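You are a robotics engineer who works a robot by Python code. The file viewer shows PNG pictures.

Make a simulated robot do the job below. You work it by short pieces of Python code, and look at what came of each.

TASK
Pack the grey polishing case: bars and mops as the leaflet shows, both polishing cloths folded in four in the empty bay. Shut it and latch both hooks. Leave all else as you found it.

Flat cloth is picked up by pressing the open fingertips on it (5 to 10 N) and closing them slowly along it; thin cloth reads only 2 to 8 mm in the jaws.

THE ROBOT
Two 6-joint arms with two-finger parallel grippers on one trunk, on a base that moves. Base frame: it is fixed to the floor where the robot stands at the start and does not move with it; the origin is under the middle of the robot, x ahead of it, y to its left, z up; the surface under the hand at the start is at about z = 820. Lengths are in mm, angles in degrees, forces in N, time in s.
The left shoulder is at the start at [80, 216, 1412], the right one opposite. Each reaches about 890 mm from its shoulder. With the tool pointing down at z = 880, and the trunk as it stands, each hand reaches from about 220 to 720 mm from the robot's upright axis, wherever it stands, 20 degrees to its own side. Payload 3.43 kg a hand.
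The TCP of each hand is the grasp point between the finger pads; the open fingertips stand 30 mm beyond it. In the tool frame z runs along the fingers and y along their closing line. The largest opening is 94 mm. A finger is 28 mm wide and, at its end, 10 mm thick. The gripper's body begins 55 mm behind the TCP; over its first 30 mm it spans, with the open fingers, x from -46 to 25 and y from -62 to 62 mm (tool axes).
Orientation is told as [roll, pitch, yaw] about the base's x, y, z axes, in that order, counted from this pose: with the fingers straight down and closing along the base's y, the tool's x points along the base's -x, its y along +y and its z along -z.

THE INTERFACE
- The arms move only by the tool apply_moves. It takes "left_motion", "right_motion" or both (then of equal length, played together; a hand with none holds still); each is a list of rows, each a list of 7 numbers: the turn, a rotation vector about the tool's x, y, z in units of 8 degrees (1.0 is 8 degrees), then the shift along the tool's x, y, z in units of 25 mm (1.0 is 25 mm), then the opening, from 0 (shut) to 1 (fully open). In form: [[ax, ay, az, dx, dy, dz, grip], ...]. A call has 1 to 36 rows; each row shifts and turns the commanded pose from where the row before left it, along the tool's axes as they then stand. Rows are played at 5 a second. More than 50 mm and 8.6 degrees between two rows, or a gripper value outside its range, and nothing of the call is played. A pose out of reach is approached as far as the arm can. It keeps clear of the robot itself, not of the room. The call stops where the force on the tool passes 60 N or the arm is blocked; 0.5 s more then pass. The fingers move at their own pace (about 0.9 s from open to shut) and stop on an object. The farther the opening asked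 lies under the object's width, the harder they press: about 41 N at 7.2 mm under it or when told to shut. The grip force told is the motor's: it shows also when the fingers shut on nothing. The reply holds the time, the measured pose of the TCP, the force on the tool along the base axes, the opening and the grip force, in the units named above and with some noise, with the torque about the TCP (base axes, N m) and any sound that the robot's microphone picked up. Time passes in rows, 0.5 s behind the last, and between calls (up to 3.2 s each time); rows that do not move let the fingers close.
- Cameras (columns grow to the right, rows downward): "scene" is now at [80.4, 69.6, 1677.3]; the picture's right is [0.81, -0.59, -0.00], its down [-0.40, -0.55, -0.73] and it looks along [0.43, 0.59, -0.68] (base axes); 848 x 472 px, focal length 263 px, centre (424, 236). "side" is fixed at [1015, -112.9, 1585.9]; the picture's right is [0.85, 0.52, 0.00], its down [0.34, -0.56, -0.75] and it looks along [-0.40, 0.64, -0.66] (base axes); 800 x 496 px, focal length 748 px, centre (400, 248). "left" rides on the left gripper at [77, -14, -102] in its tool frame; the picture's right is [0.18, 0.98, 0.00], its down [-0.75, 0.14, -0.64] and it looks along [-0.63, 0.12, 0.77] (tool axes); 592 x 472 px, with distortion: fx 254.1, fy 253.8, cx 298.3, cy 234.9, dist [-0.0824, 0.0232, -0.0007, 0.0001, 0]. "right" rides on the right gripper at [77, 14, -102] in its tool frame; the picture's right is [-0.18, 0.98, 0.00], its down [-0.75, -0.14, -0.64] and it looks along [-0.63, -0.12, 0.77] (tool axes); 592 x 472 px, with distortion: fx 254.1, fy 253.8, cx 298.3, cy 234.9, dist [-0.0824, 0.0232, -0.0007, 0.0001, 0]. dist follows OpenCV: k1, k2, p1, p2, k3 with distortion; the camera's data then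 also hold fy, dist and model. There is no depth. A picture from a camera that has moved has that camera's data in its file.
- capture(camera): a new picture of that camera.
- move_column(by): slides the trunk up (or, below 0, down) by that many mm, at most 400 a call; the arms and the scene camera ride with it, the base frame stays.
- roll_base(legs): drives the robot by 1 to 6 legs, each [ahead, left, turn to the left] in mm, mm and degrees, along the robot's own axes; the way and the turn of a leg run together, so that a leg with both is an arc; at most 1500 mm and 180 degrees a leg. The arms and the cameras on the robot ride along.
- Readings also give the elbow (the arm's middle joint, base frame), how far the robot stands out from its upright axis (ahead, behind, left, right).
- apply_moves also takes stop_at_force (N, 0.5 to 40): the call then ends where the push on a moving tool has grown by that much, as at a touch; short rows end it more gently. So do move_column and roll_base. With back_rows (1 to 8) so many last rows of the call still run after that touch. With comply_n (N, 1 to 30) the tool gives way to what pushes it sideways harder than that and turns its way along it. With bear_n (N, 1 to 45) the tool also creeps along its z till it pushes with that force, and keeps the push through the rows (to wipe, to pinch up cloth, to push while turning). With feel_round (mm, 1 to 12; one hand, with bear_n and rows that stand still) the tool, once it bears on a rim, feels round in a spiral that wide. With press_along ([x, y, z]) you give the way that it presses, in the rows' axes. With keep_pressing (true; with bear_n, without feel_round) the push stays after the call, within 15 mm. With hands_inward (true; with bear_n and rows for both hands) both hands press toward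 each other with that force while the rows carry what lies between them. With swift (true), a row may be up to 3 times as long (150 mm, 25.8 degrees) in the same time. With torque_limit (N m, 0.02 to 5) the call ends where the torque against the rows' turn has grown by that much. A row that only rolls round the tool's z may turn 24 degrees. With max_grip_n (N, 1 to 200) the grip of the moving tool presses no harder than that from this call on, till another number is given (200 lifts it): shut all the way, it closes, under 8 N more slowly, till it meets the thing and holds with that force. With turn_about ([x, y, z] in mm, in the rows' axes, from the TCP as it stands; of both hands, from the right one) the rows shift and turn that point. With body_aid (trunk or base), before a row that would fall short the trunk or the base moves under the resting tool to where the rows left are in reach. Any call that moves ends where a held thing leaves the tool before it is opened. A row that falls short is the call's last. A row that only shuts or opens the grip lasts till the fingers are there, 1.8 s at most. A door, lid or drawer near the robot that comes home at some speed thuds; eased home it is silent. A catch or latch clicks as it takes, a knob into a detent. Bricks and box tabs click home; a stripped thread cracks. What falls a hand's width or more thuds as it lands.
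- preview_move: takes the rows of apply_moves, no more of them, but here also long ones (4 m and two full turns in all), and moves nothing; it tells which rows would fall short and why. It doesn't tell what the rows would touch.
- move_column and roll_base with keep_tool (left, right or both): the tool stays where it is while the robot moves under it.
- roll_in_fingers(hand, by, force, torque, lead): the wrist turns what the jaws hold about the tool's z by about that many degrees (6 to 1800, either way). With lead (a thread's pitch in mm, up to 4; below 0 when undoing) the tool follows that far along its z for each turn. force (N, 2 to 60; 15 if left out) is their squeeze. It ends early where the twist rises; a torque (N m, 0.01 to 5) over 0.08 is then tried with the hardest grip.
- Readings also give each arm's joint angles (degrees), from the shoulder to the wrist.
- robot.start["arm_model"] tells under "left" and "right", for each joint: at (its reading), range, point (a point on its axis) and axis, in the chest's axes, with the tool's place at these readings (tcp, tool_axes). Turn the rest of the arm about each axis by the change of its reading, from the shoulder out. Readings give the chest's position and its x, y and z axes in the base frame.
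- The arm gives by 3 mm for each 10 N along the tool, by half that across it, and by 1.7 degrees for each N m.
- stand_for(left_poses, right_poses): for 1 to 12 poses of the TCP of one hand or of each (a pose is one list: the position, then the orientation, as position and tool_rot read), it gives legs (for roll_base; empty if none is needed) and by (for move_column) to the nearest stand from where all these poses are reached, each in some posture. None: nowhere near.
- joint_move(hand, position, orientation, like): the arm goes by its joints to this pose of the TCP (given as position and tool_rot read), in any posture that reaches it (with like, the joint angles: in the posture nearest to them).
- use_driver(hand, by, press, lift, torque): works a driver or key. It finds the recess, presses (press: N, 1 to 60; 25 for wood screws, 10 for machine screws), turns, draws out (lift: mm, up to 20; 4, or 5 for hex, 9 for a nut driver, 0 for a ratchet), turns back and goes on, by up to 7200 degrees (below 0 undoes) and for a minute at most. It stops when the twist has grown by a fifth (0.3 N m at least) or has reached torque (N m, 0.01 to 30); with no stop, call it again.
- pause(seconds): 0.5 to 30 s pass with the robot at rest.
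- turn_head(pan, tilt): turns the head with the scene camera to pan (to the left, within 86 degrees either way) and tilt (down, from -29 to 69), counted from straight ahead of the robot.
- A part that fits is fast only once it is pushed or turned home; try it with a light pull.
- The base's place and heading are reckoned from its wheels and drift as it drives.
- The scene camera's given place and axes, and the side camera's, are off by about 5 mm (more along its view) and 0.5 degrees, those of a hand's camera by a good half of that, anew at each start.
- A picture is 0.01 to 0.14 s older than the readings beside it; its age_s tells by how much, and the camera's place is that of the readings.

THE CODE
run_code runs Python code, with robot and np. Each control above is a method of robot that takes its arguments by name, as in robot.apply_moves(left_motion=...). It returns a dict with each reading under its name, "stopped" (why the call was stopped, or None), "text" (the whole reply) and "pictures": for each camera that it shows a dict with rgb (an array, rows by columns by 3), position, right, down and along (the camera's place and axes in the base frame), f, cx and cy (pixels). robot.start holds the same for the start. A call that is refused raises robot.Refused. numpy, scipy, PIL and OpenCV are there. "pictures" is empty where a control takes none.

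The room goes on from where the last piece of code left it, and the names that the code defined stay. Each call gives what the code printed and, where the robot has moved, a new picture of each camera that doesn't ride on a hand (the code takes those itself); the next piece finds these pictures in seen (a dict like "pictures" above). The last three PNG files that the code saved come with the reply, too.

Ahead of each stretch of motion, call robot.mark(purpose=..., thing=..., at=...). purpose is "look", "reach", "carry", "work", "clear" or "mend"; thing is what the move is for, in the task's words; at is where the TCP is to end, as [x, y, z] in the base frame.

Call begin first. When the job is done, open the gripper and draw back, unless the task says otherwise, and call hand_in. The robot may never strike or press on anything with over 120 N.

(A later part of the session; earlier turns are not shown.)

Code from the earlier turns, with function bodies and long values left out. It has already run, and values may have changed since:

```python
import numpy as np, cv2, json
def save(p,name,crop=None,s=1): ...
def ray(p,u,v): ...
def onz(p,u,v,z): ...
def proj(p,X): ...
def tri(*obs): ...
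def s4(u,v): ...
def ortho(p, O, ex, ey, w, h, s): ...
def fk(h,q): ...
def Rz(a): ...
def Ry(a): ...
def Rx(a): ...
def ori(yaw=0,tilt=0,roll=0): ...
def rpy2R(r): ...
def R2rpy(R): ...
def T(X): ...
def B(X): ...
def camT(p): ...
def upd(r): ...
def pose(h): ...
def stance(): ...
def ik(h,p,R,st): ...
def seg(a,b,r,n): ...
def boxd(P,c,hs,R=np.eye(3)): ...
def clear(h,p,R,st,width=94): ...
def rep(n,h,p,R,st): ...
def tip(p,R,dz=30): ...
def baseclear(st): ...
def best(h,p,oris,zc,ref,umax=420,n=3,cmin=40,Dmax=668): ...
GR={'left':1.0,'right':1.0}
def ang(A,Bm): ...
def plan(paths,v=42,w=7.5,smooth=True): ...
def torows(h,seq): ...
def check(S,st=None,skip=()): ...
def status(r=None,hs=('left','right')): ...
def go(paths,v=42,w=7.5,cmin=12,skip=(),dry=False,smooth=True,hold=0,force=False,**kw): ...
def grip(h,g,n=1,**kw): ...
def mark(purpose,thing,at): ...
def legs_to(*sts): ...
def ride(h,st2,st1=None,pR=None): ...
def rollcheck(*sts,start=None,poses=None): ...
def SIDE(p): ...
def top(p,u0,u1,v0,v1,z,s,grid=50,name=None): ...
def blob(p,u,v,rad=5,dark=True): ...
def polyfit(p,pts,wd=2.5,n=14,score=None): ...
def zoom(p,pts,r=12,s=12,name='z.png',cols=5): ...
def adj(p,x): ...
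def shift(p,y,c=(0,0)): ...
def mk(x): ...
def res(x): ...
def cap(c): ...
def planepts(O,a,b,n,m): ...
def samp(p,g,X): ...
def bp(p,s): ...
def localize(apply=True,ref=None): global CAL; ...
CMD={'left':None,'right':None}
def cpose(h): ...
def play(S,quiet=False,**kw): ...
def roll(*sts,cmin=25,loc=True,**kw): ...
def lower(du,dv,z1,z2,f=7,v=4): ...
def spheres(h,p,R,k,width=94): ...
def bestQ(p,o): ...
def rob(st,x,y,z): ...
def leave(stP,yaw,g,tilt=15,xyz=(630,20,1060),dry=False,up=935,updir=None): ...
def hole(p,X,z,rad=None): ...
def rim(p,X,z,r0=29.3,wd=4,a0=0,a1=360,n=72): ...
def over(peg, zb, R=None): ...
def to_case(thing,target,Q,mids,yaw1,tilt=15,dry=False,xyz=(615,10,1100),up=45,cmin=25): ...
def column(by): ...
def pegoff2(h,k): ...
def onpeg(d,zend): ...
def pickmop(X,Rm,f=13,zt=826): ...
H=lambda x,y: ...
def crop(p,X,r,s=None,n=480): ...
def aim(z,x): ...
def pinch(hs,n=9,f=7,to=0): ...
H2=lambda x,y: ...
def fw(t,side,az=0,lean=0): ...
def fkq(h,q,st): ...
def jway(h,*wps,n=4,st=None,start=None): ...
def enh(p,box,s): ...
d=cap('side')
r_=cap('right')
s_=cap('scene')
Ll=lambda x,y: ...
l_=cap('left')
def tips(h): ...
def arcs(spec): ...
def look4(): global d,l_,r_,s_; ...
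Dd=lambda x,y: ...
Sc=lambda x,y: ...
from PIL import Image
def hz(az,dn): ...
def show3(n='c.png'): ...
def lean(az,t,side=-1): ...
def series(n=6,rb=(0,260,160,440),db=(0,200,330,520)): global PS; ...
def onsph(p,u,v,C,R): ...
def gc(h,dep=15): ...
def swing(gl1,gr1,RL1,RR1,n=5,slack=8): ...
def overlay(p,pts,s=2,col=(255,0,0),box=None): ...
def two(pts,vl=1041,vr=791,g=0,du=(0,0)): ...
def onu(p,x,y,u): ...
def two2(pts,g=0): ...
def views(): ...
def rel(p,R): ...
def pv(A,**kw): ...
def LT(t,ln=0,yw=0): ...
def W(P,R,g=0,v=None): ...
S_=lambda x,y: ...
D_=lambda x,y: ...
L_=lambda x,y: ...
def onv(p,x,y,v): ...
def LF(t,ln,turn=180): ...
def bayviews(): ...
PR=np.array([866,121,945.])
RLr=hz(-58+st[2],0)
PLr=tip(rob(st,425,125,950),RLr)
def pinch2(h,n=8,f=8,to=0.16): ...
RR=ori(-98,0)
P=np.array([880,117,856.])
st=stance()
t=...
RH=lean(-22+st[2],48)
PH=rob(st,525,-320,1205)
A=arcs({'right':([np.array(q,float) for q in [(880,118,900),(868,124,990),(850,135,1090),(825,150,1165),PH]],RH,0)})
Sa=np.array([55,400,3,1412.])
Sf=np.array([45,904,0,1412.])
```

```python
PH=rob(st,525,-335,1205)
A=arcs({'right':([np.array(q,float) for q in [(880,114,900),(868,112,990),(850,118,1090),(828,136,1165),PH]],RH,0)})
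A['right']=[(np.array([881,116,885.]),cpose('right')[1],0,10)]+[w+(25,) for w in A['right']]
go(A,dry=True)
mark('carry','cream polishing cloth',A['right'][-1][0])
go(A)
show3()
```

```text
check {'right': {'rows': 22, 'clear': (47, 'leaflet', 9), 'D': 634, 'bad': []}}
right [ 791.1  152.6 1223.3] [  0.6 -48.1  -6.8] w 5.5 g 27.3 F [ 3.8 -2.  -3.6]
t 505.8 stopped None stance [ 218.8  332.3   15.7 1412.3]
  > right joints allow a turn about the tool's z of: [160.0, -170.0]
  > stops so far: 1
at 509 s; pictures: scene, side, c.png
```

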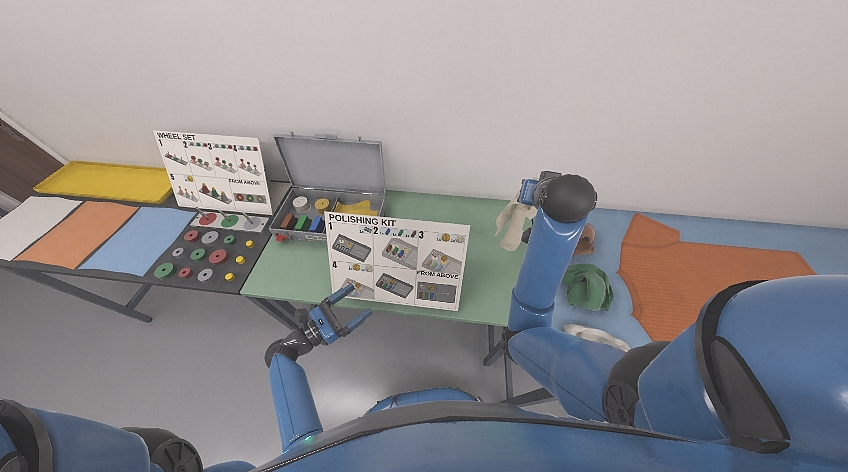

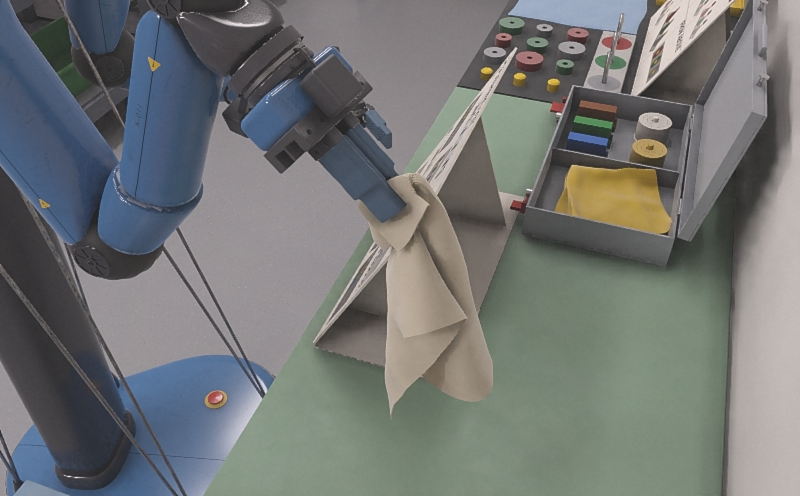

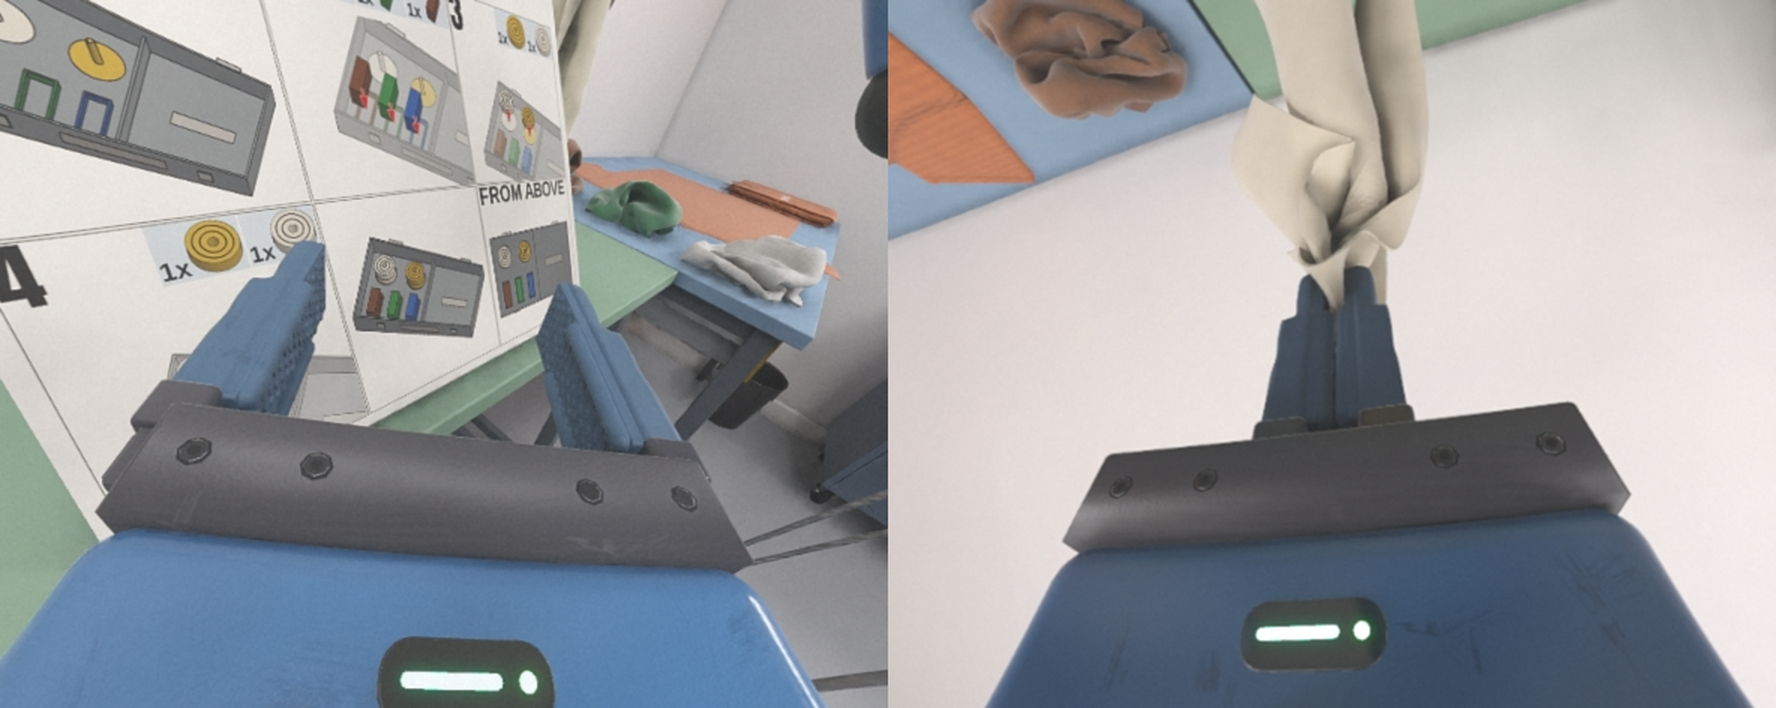

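```python
Image.fromarray(enh(s_,(470,160,570,280),9)).save('a.png')
Image.fromarray(enh(d,(340,160,520,430),4)).save('b.png')
s_b,d_b=s_,d
mark('carry','cream polishing cloth',np.array([550,570,1223.]))
roll(Sa,Sf)
show3()
```

```text
rollcheck {'base': 119, 'left': (60, 'leaflet'), 'right': (166, 'leaflet')}
drift [2.79, -7.74, 0.21] corr 0.69
left [ 449.3 1062.2  950.3] [ 41.   89.9 163.2] w 84.8 g 0.1 F [-1.3 -2.1  4.5]
right [ 545.5  585.1 1223.7] [  0.2 -48.1 -21.8] w 5.5 g 26.7 F [ 1.7 -1.  -2.4]
t 514.6 stopped None stance [  41.1  909.1    0.4 1412.3]
  > stops so far: 1
at 518 s; pictures: scene, side, a.png, b.png, c.png
```

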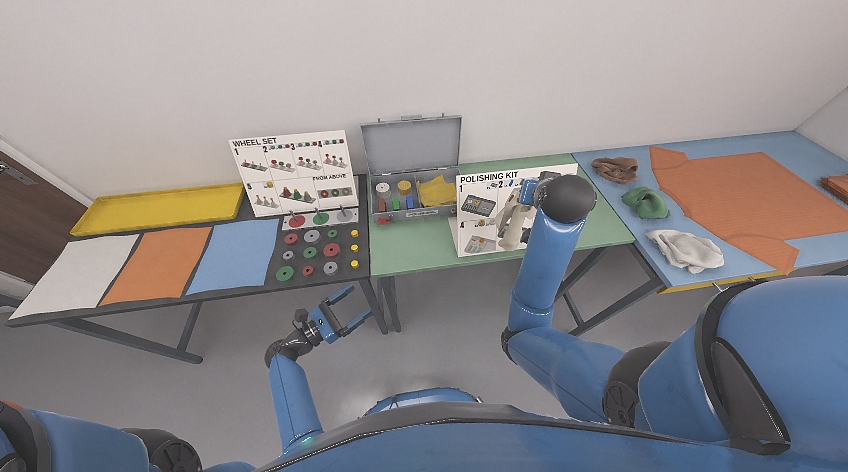

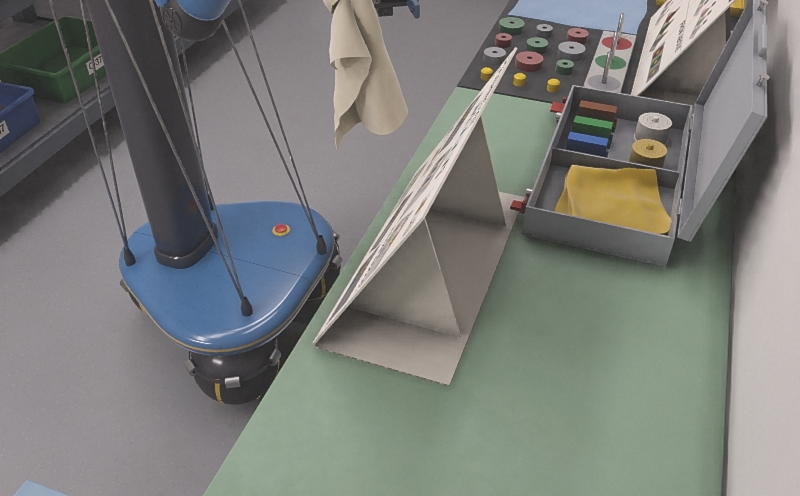

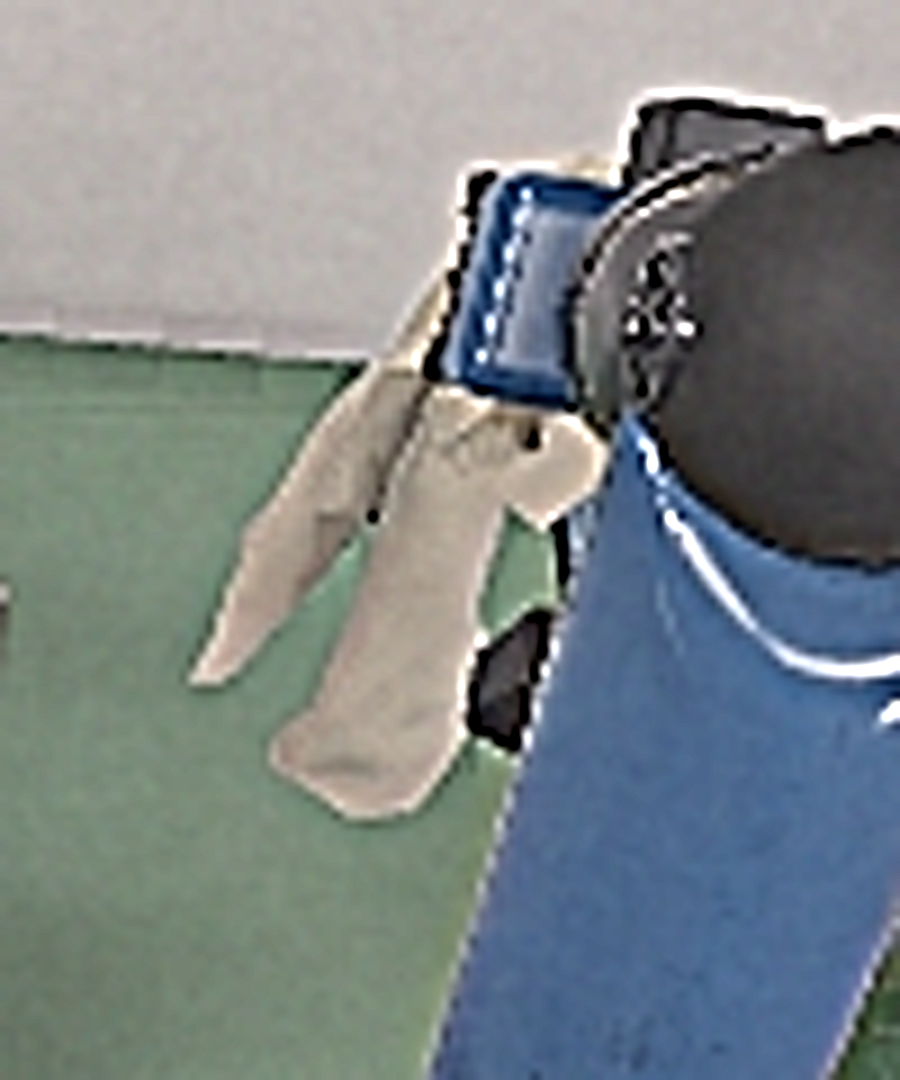

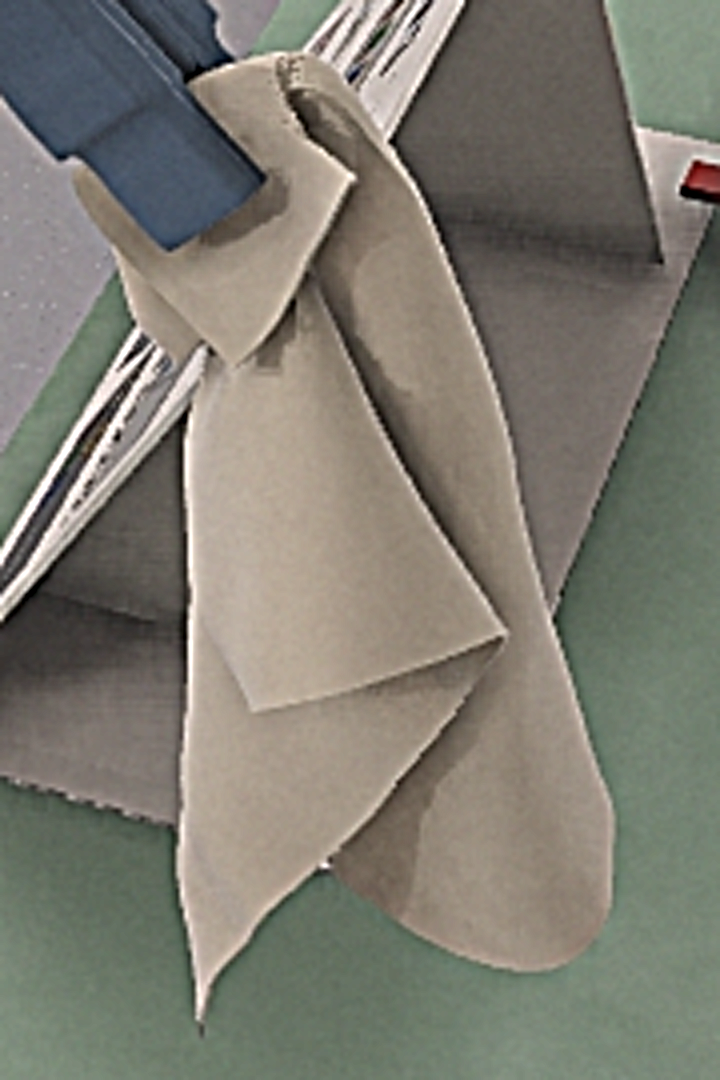

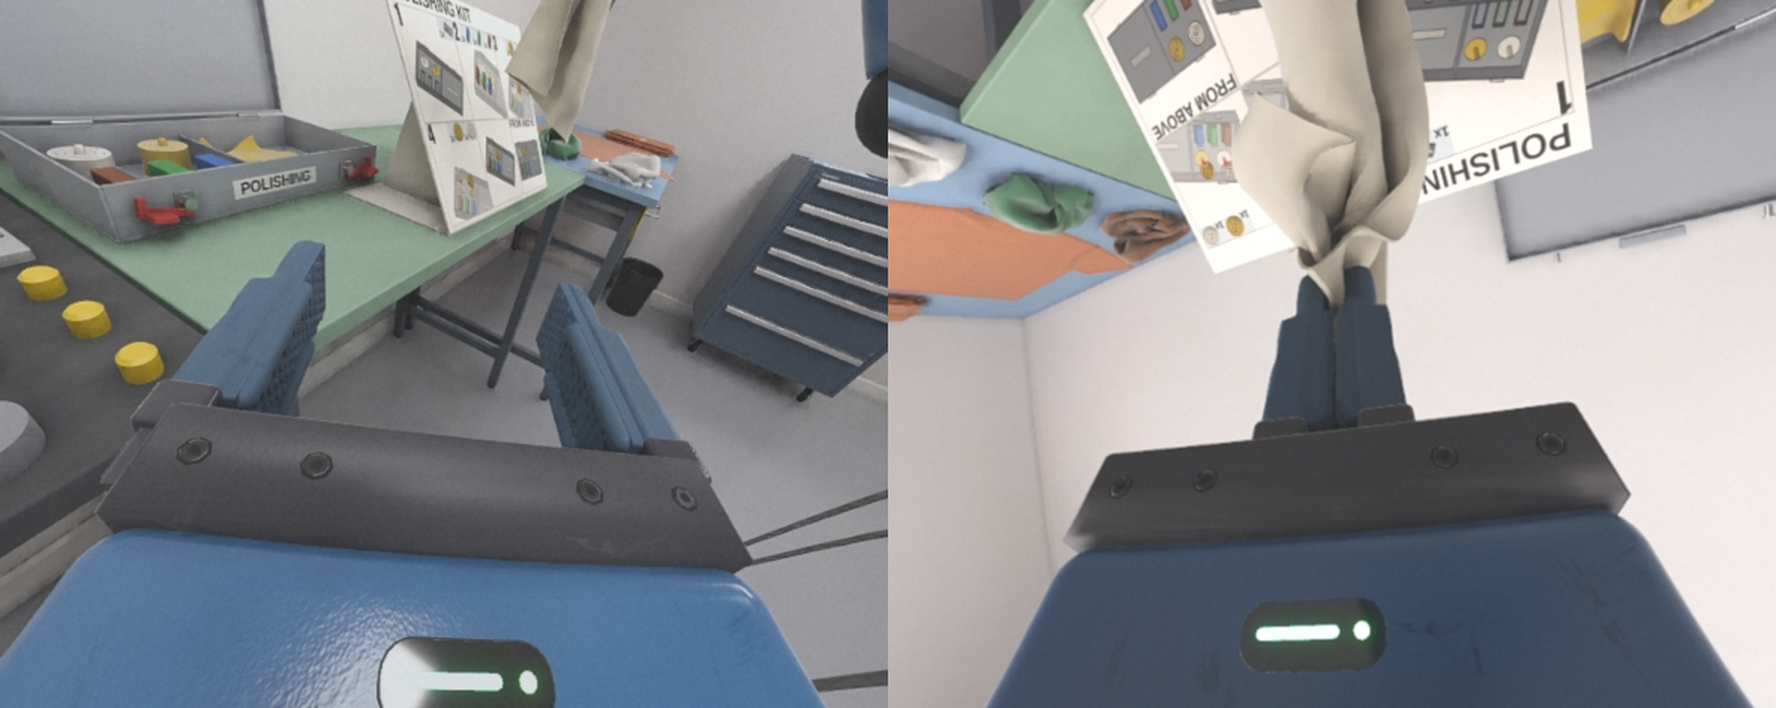

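```python
Image.fromarray(np.hstack([enh(l_,(320,0,430,110),8),enh(d,(310,55,420,165),8)])).save('a.png')
Image.fromarray(enh(s_,(480,170,560,265),10)).save('b.png')
print(tri((d,339,150),(l_,377,93)),tips('right'))
```

```text
(array([567.4, 551.8, 954.9]), [0.9255014871701905, 0.925501487170336]) [ 566.2  576.9 1203.7]
at 518 s; pictures: a.png, b.png
```

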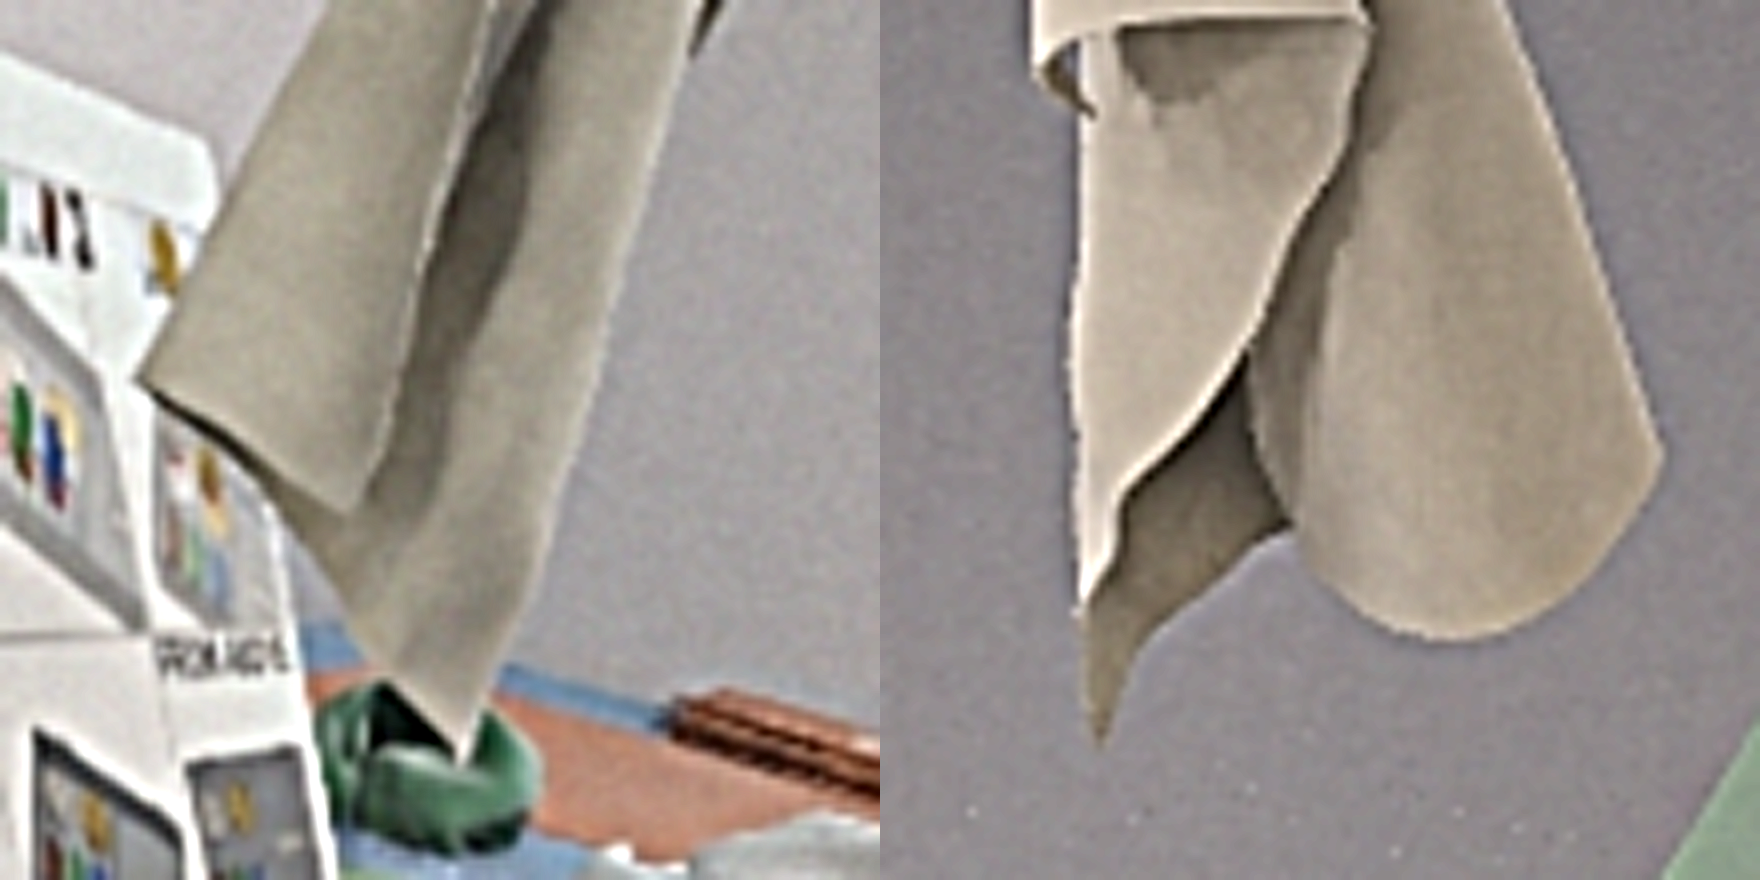

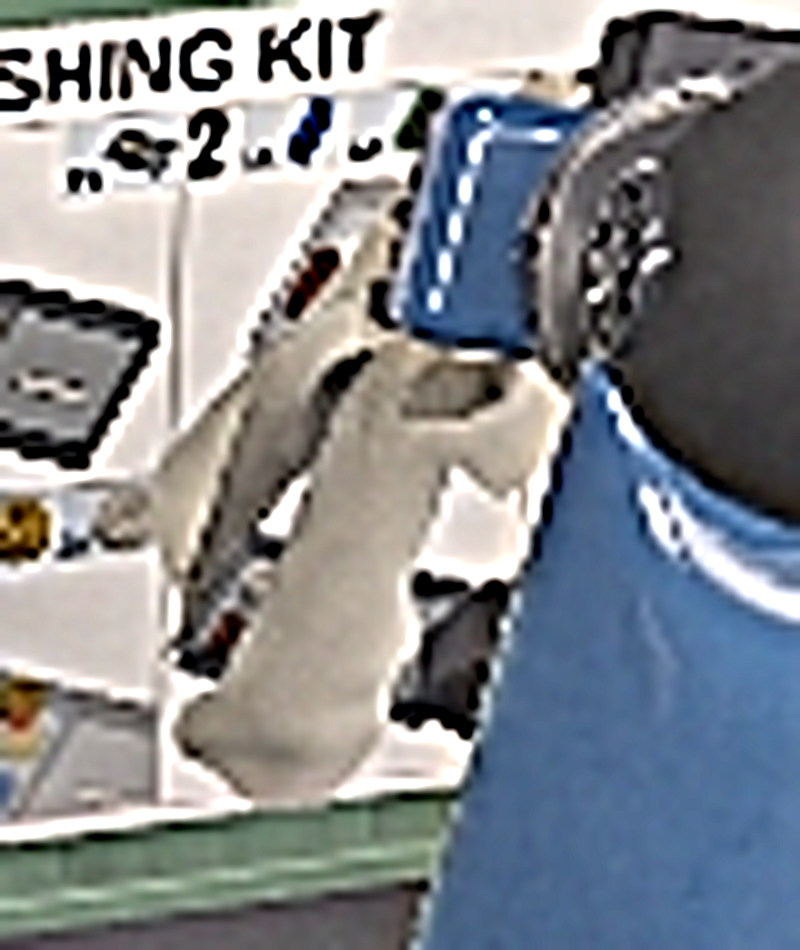

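```python
print('fold',tri((l_,337.5,47.3),(s_,495,219.5),(d,407.8,111.3)))
print('corner',tri((l_,363.8,64),(s_,498.5,236.5)))
print('lowest',tri((l_,378,95.5),(s_,497.5,243),(d,337.5,148)))
ims=[enh(cap('left'),(320,0,430,110),4) for i in range(4)]
Image.fromarray(np.hstack(ims)).save('a.png')
```

```text
fold (array([ 653.4,  607.5, 1011.4]), [6.759945509177082, 6.943099050021207, 3.0965331504424345])
corner (array([ 590.6,  612.5, 1000.3]), [3.9273145380840786, 3.927314538084152])
lowest (array([566. , 587.9, 951.7]), [10.985519892836177, 29.329242745440666, 21.495501756021223])
at 518 s; pictures: a.png
```

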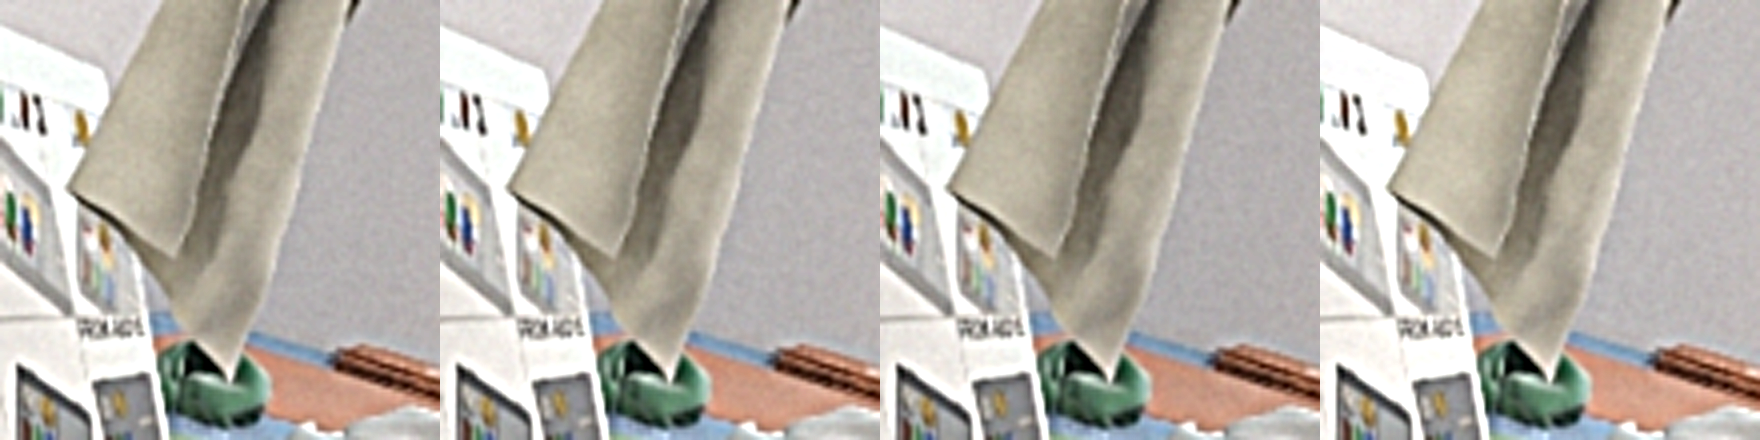

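```python
st=stance()
RR=lean(-35,52);PRt=np.array([575,845,1175.])
RL=hz(-22,0);PLt=np.array([545,900,990.])
rep('R','right',tip(PRt,RR),RR,st);rep('L','left',tip(PLt,RL),RL,st);rep('L2','left',tip(PLt+[85,-34,0],RL),RL,st)
r0=tips('right');l0=tips('left')
A=arcs({'right':([r0+(PRt-r0)*f for f in (.25,.5,.75,1)],RR,0),'left':([l0+(PLt-l0)*f for f in (.25,.5,.75,1)],RL,0.5)})
go(A,dry=True,v=22);print(pv(A,v=22))
```

```text
R right ok D407 [ -40.   22.    0.  120.  -55. -111.   40.] [('leaflet', 263), ('leafsup', 326)]
L left ok D490 [ -34.  -16.    0.  101. -113.  -12.  -67.] [('leaflet', 220), ('leafsup', 302)]
L2 left ok D542 [ -31.   -2.    0.   88. -115.   -9.  -64.] [('leaflet', 142), ('leafsup', 222)]
check {'right': {'rows': 15, 'clear': (229, 'leaflet', 7), 'D': 407, 'bad': []}, 'left': {'rows': 15, 'clear': (228, 'leaflet', 14), 'D': 522, 'bad': []}, 'arms': 82}
left hand would fall short: row 13, 14 (row 13: joint 4 at its end (1 is at the shoulder); short by 11.0 mm and 2.0 degrees; another posture of the arm reaches the last pose; with body_aid the robot looks for a place from which the rows are in reach)
at 518 s; pictures: scene, side
```

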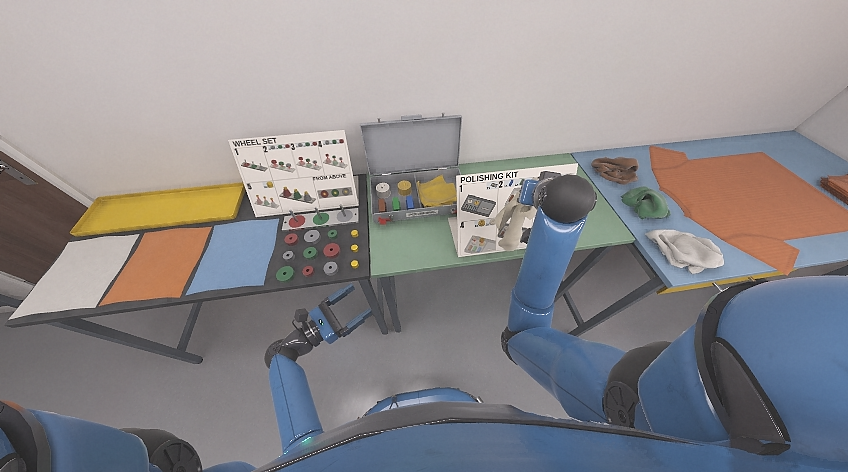

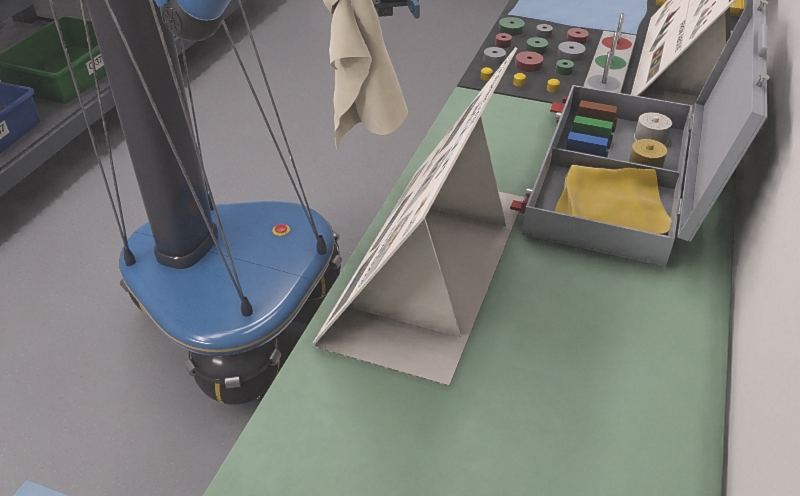

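```python
RR=lean(-33,54)@Rz(38);PRt=np.array([570,870,1172.])
RL=hz(-48,0);PLt=np.array([535,962,985.])
rep('R','right',tip(PRt,RR),RR,st);rep('L','left',tip(PLt,RL),RL,st);rep('L2','left',tip(PLt+[95,-105,0],RL),RL,st)
print(RR)
A=arcs({'right':([r0+(PRt-r0)*f for f in (.25,.5,.75,1)],RR,0),'left':([l0+(PLt-l0)*f for f in (.25,.5,.75,1)],RL,0.55)})
go(A,dry=True,v=22);t=pv(A,v=22);print(t)
if t.startswith('every'):
    mark('reach','cream polishing cloth, first corner',A['left'][-1][0])
    go(A,v=22)
    show3()
    Image.fromarray(l_['rgb'][0:300,150:450]).resize((1200,1200),Image.LANCZOS).save('a.png')
    Image.fromarray(d['rgb'][0:160,350:520]).resize((1020,960),Image.LANCZOS).save('b.png')
```

```text
R right ok D415 [ -44.   22.    0.  118.  -57. -110.   80.] [('leaflet', 273), ('leafsup', 342)]
L left ok D500 [  2. -14.   0.  99.  94. -51.  83.] [('leaflet', 290), ('leafsup', 380)]
L2 left ok D562 [-15.   3.   0.  82.  98. -34.  80.] [('leaflet', 157), ('leafsup', 239)]
[[-0.1  0.7  0.7]
 [ 0.8  0.5 -0.4]
 [-0.6  0.5 -0.6]]
check {'right': {'rows': 16, 'clear': (233, 'leaflet', 7), 'D': 415, 'bad': []}, 'left': {'rows': 16, 'clear': (292, 'leaflet', 15), 'D': 523, 'bad': []}, 'arms': 116}
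every row is in reach
right [ 549.   882.4 1189.2] [ 40.3 -39.5 -86.2] w 5.3 g 26.7 F [ 2.6 -2.6 -2. ]
left [514.5 983.6 985.3] [-54.1  89.9  77.5] w 51.6 g 0.1 F [-0.7 -2.   4.5]
t 521.5 stopped None stance [  40.6  908.     0.4 1412.3]
  > left joints allow a turn about the tool's z of: [250.0, -90.0]
  > right joints allow a turn about the tool's z of: [90.0, -250.0]
  > stops so far: 1
at 522 s; pictures: scene, side, c.png, a.png, b.png
```

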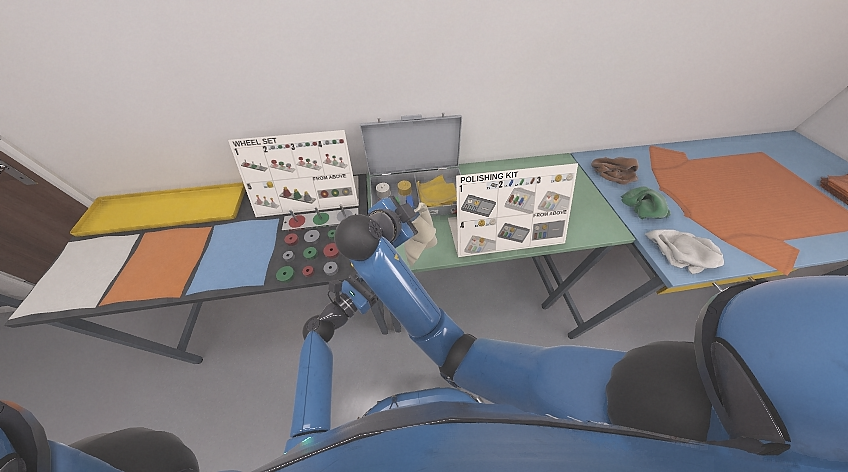

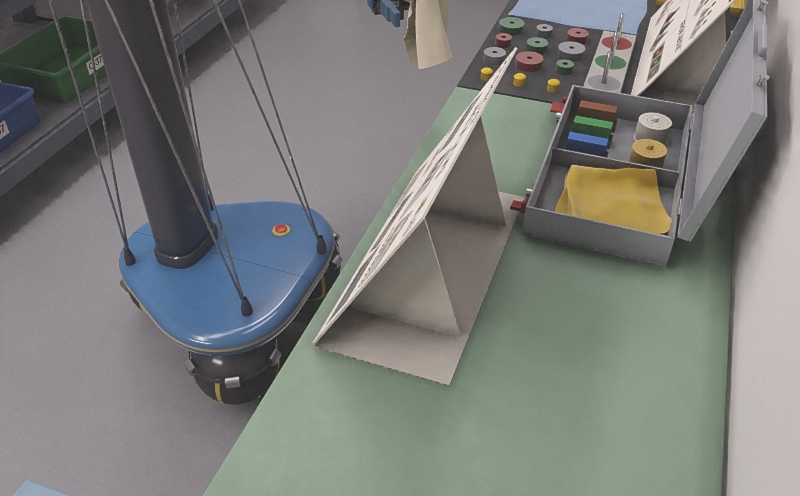

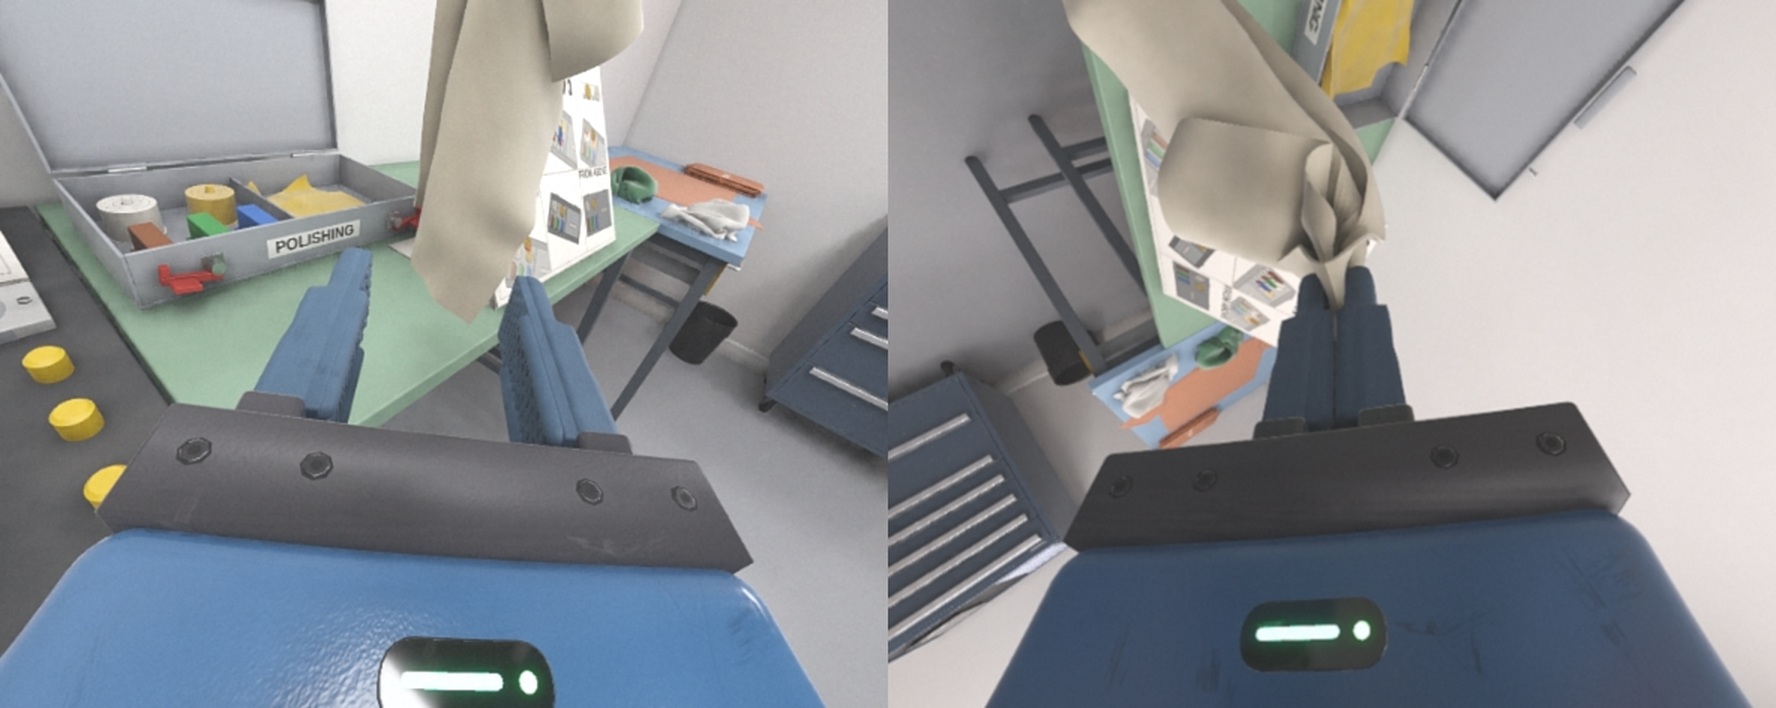

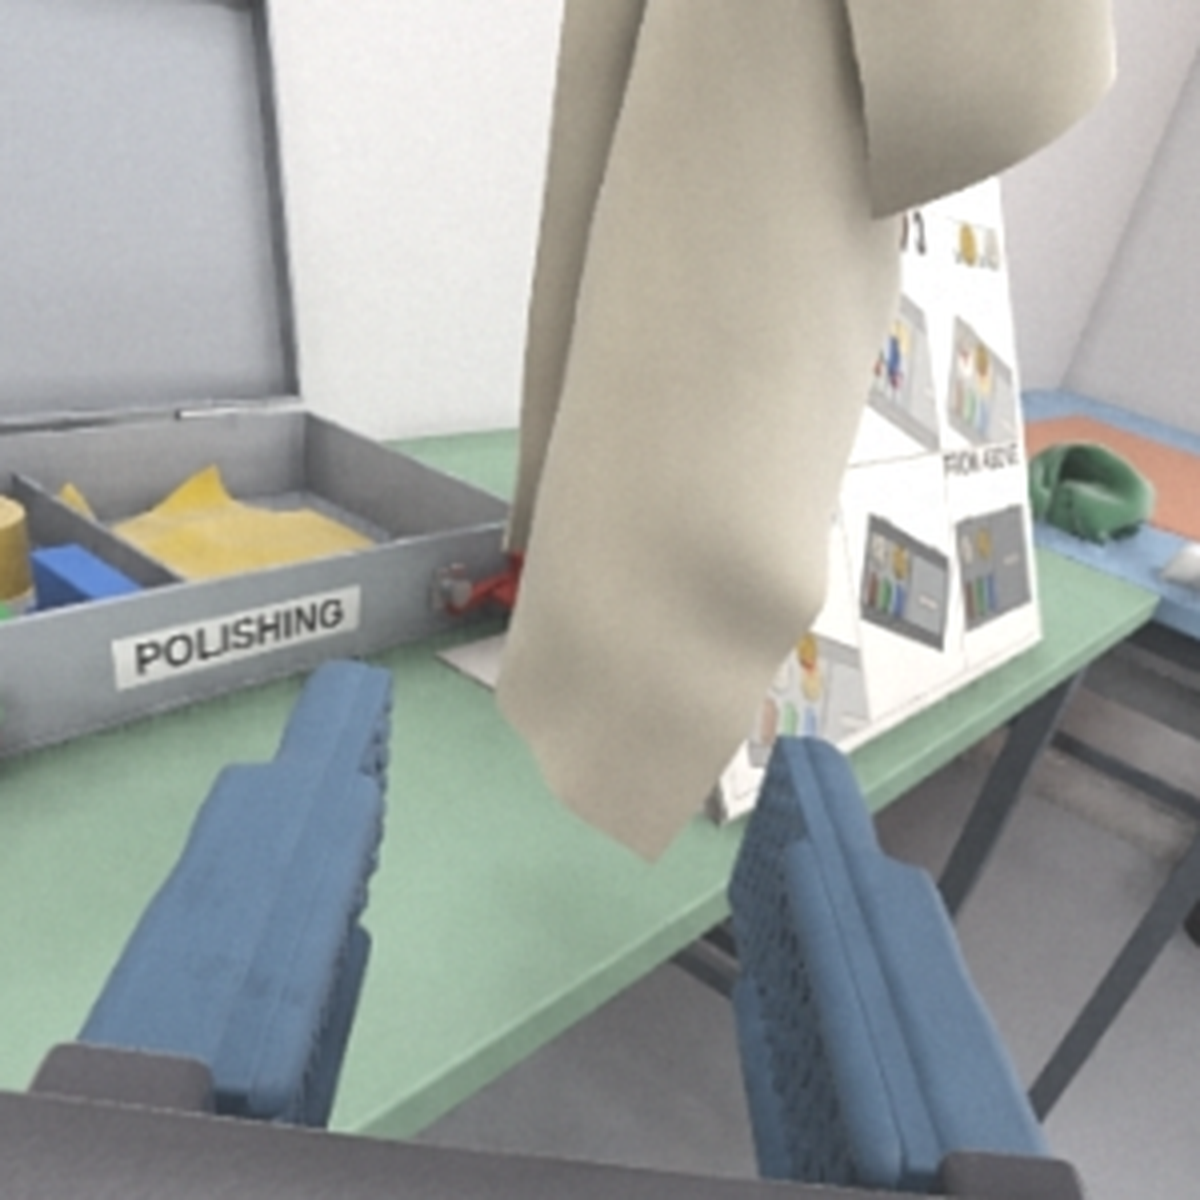

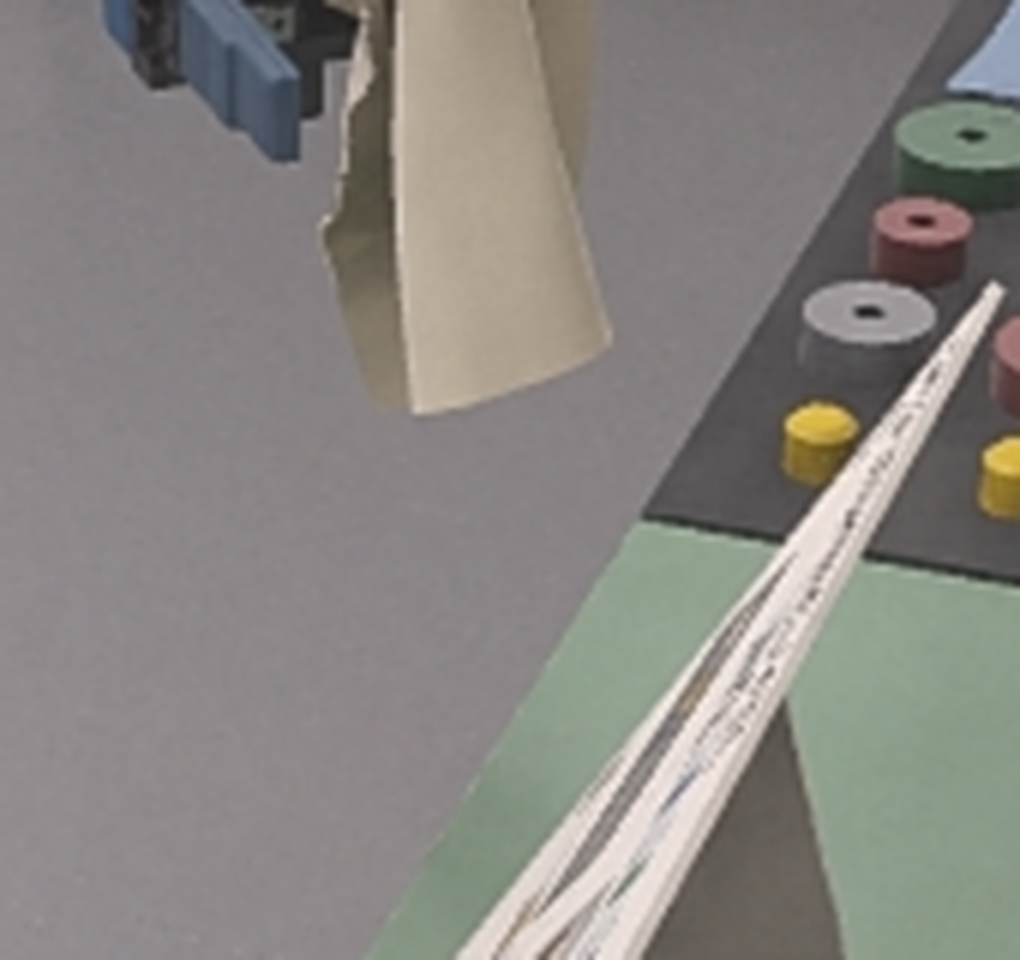

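```python
look4()
Image.fromarray(np.hstack([enh(l_,(230,0,450,240),4),enh(r_,(110,0,370,240),4)])).save('a.png')
Image.fromarray(np.hstack([enh(d,(370,0,480,100),8),enh(s_,(370,185,470,285),8)])).save('b.png')
```

```text
at 522 s; pictures: a.png, b.png
```

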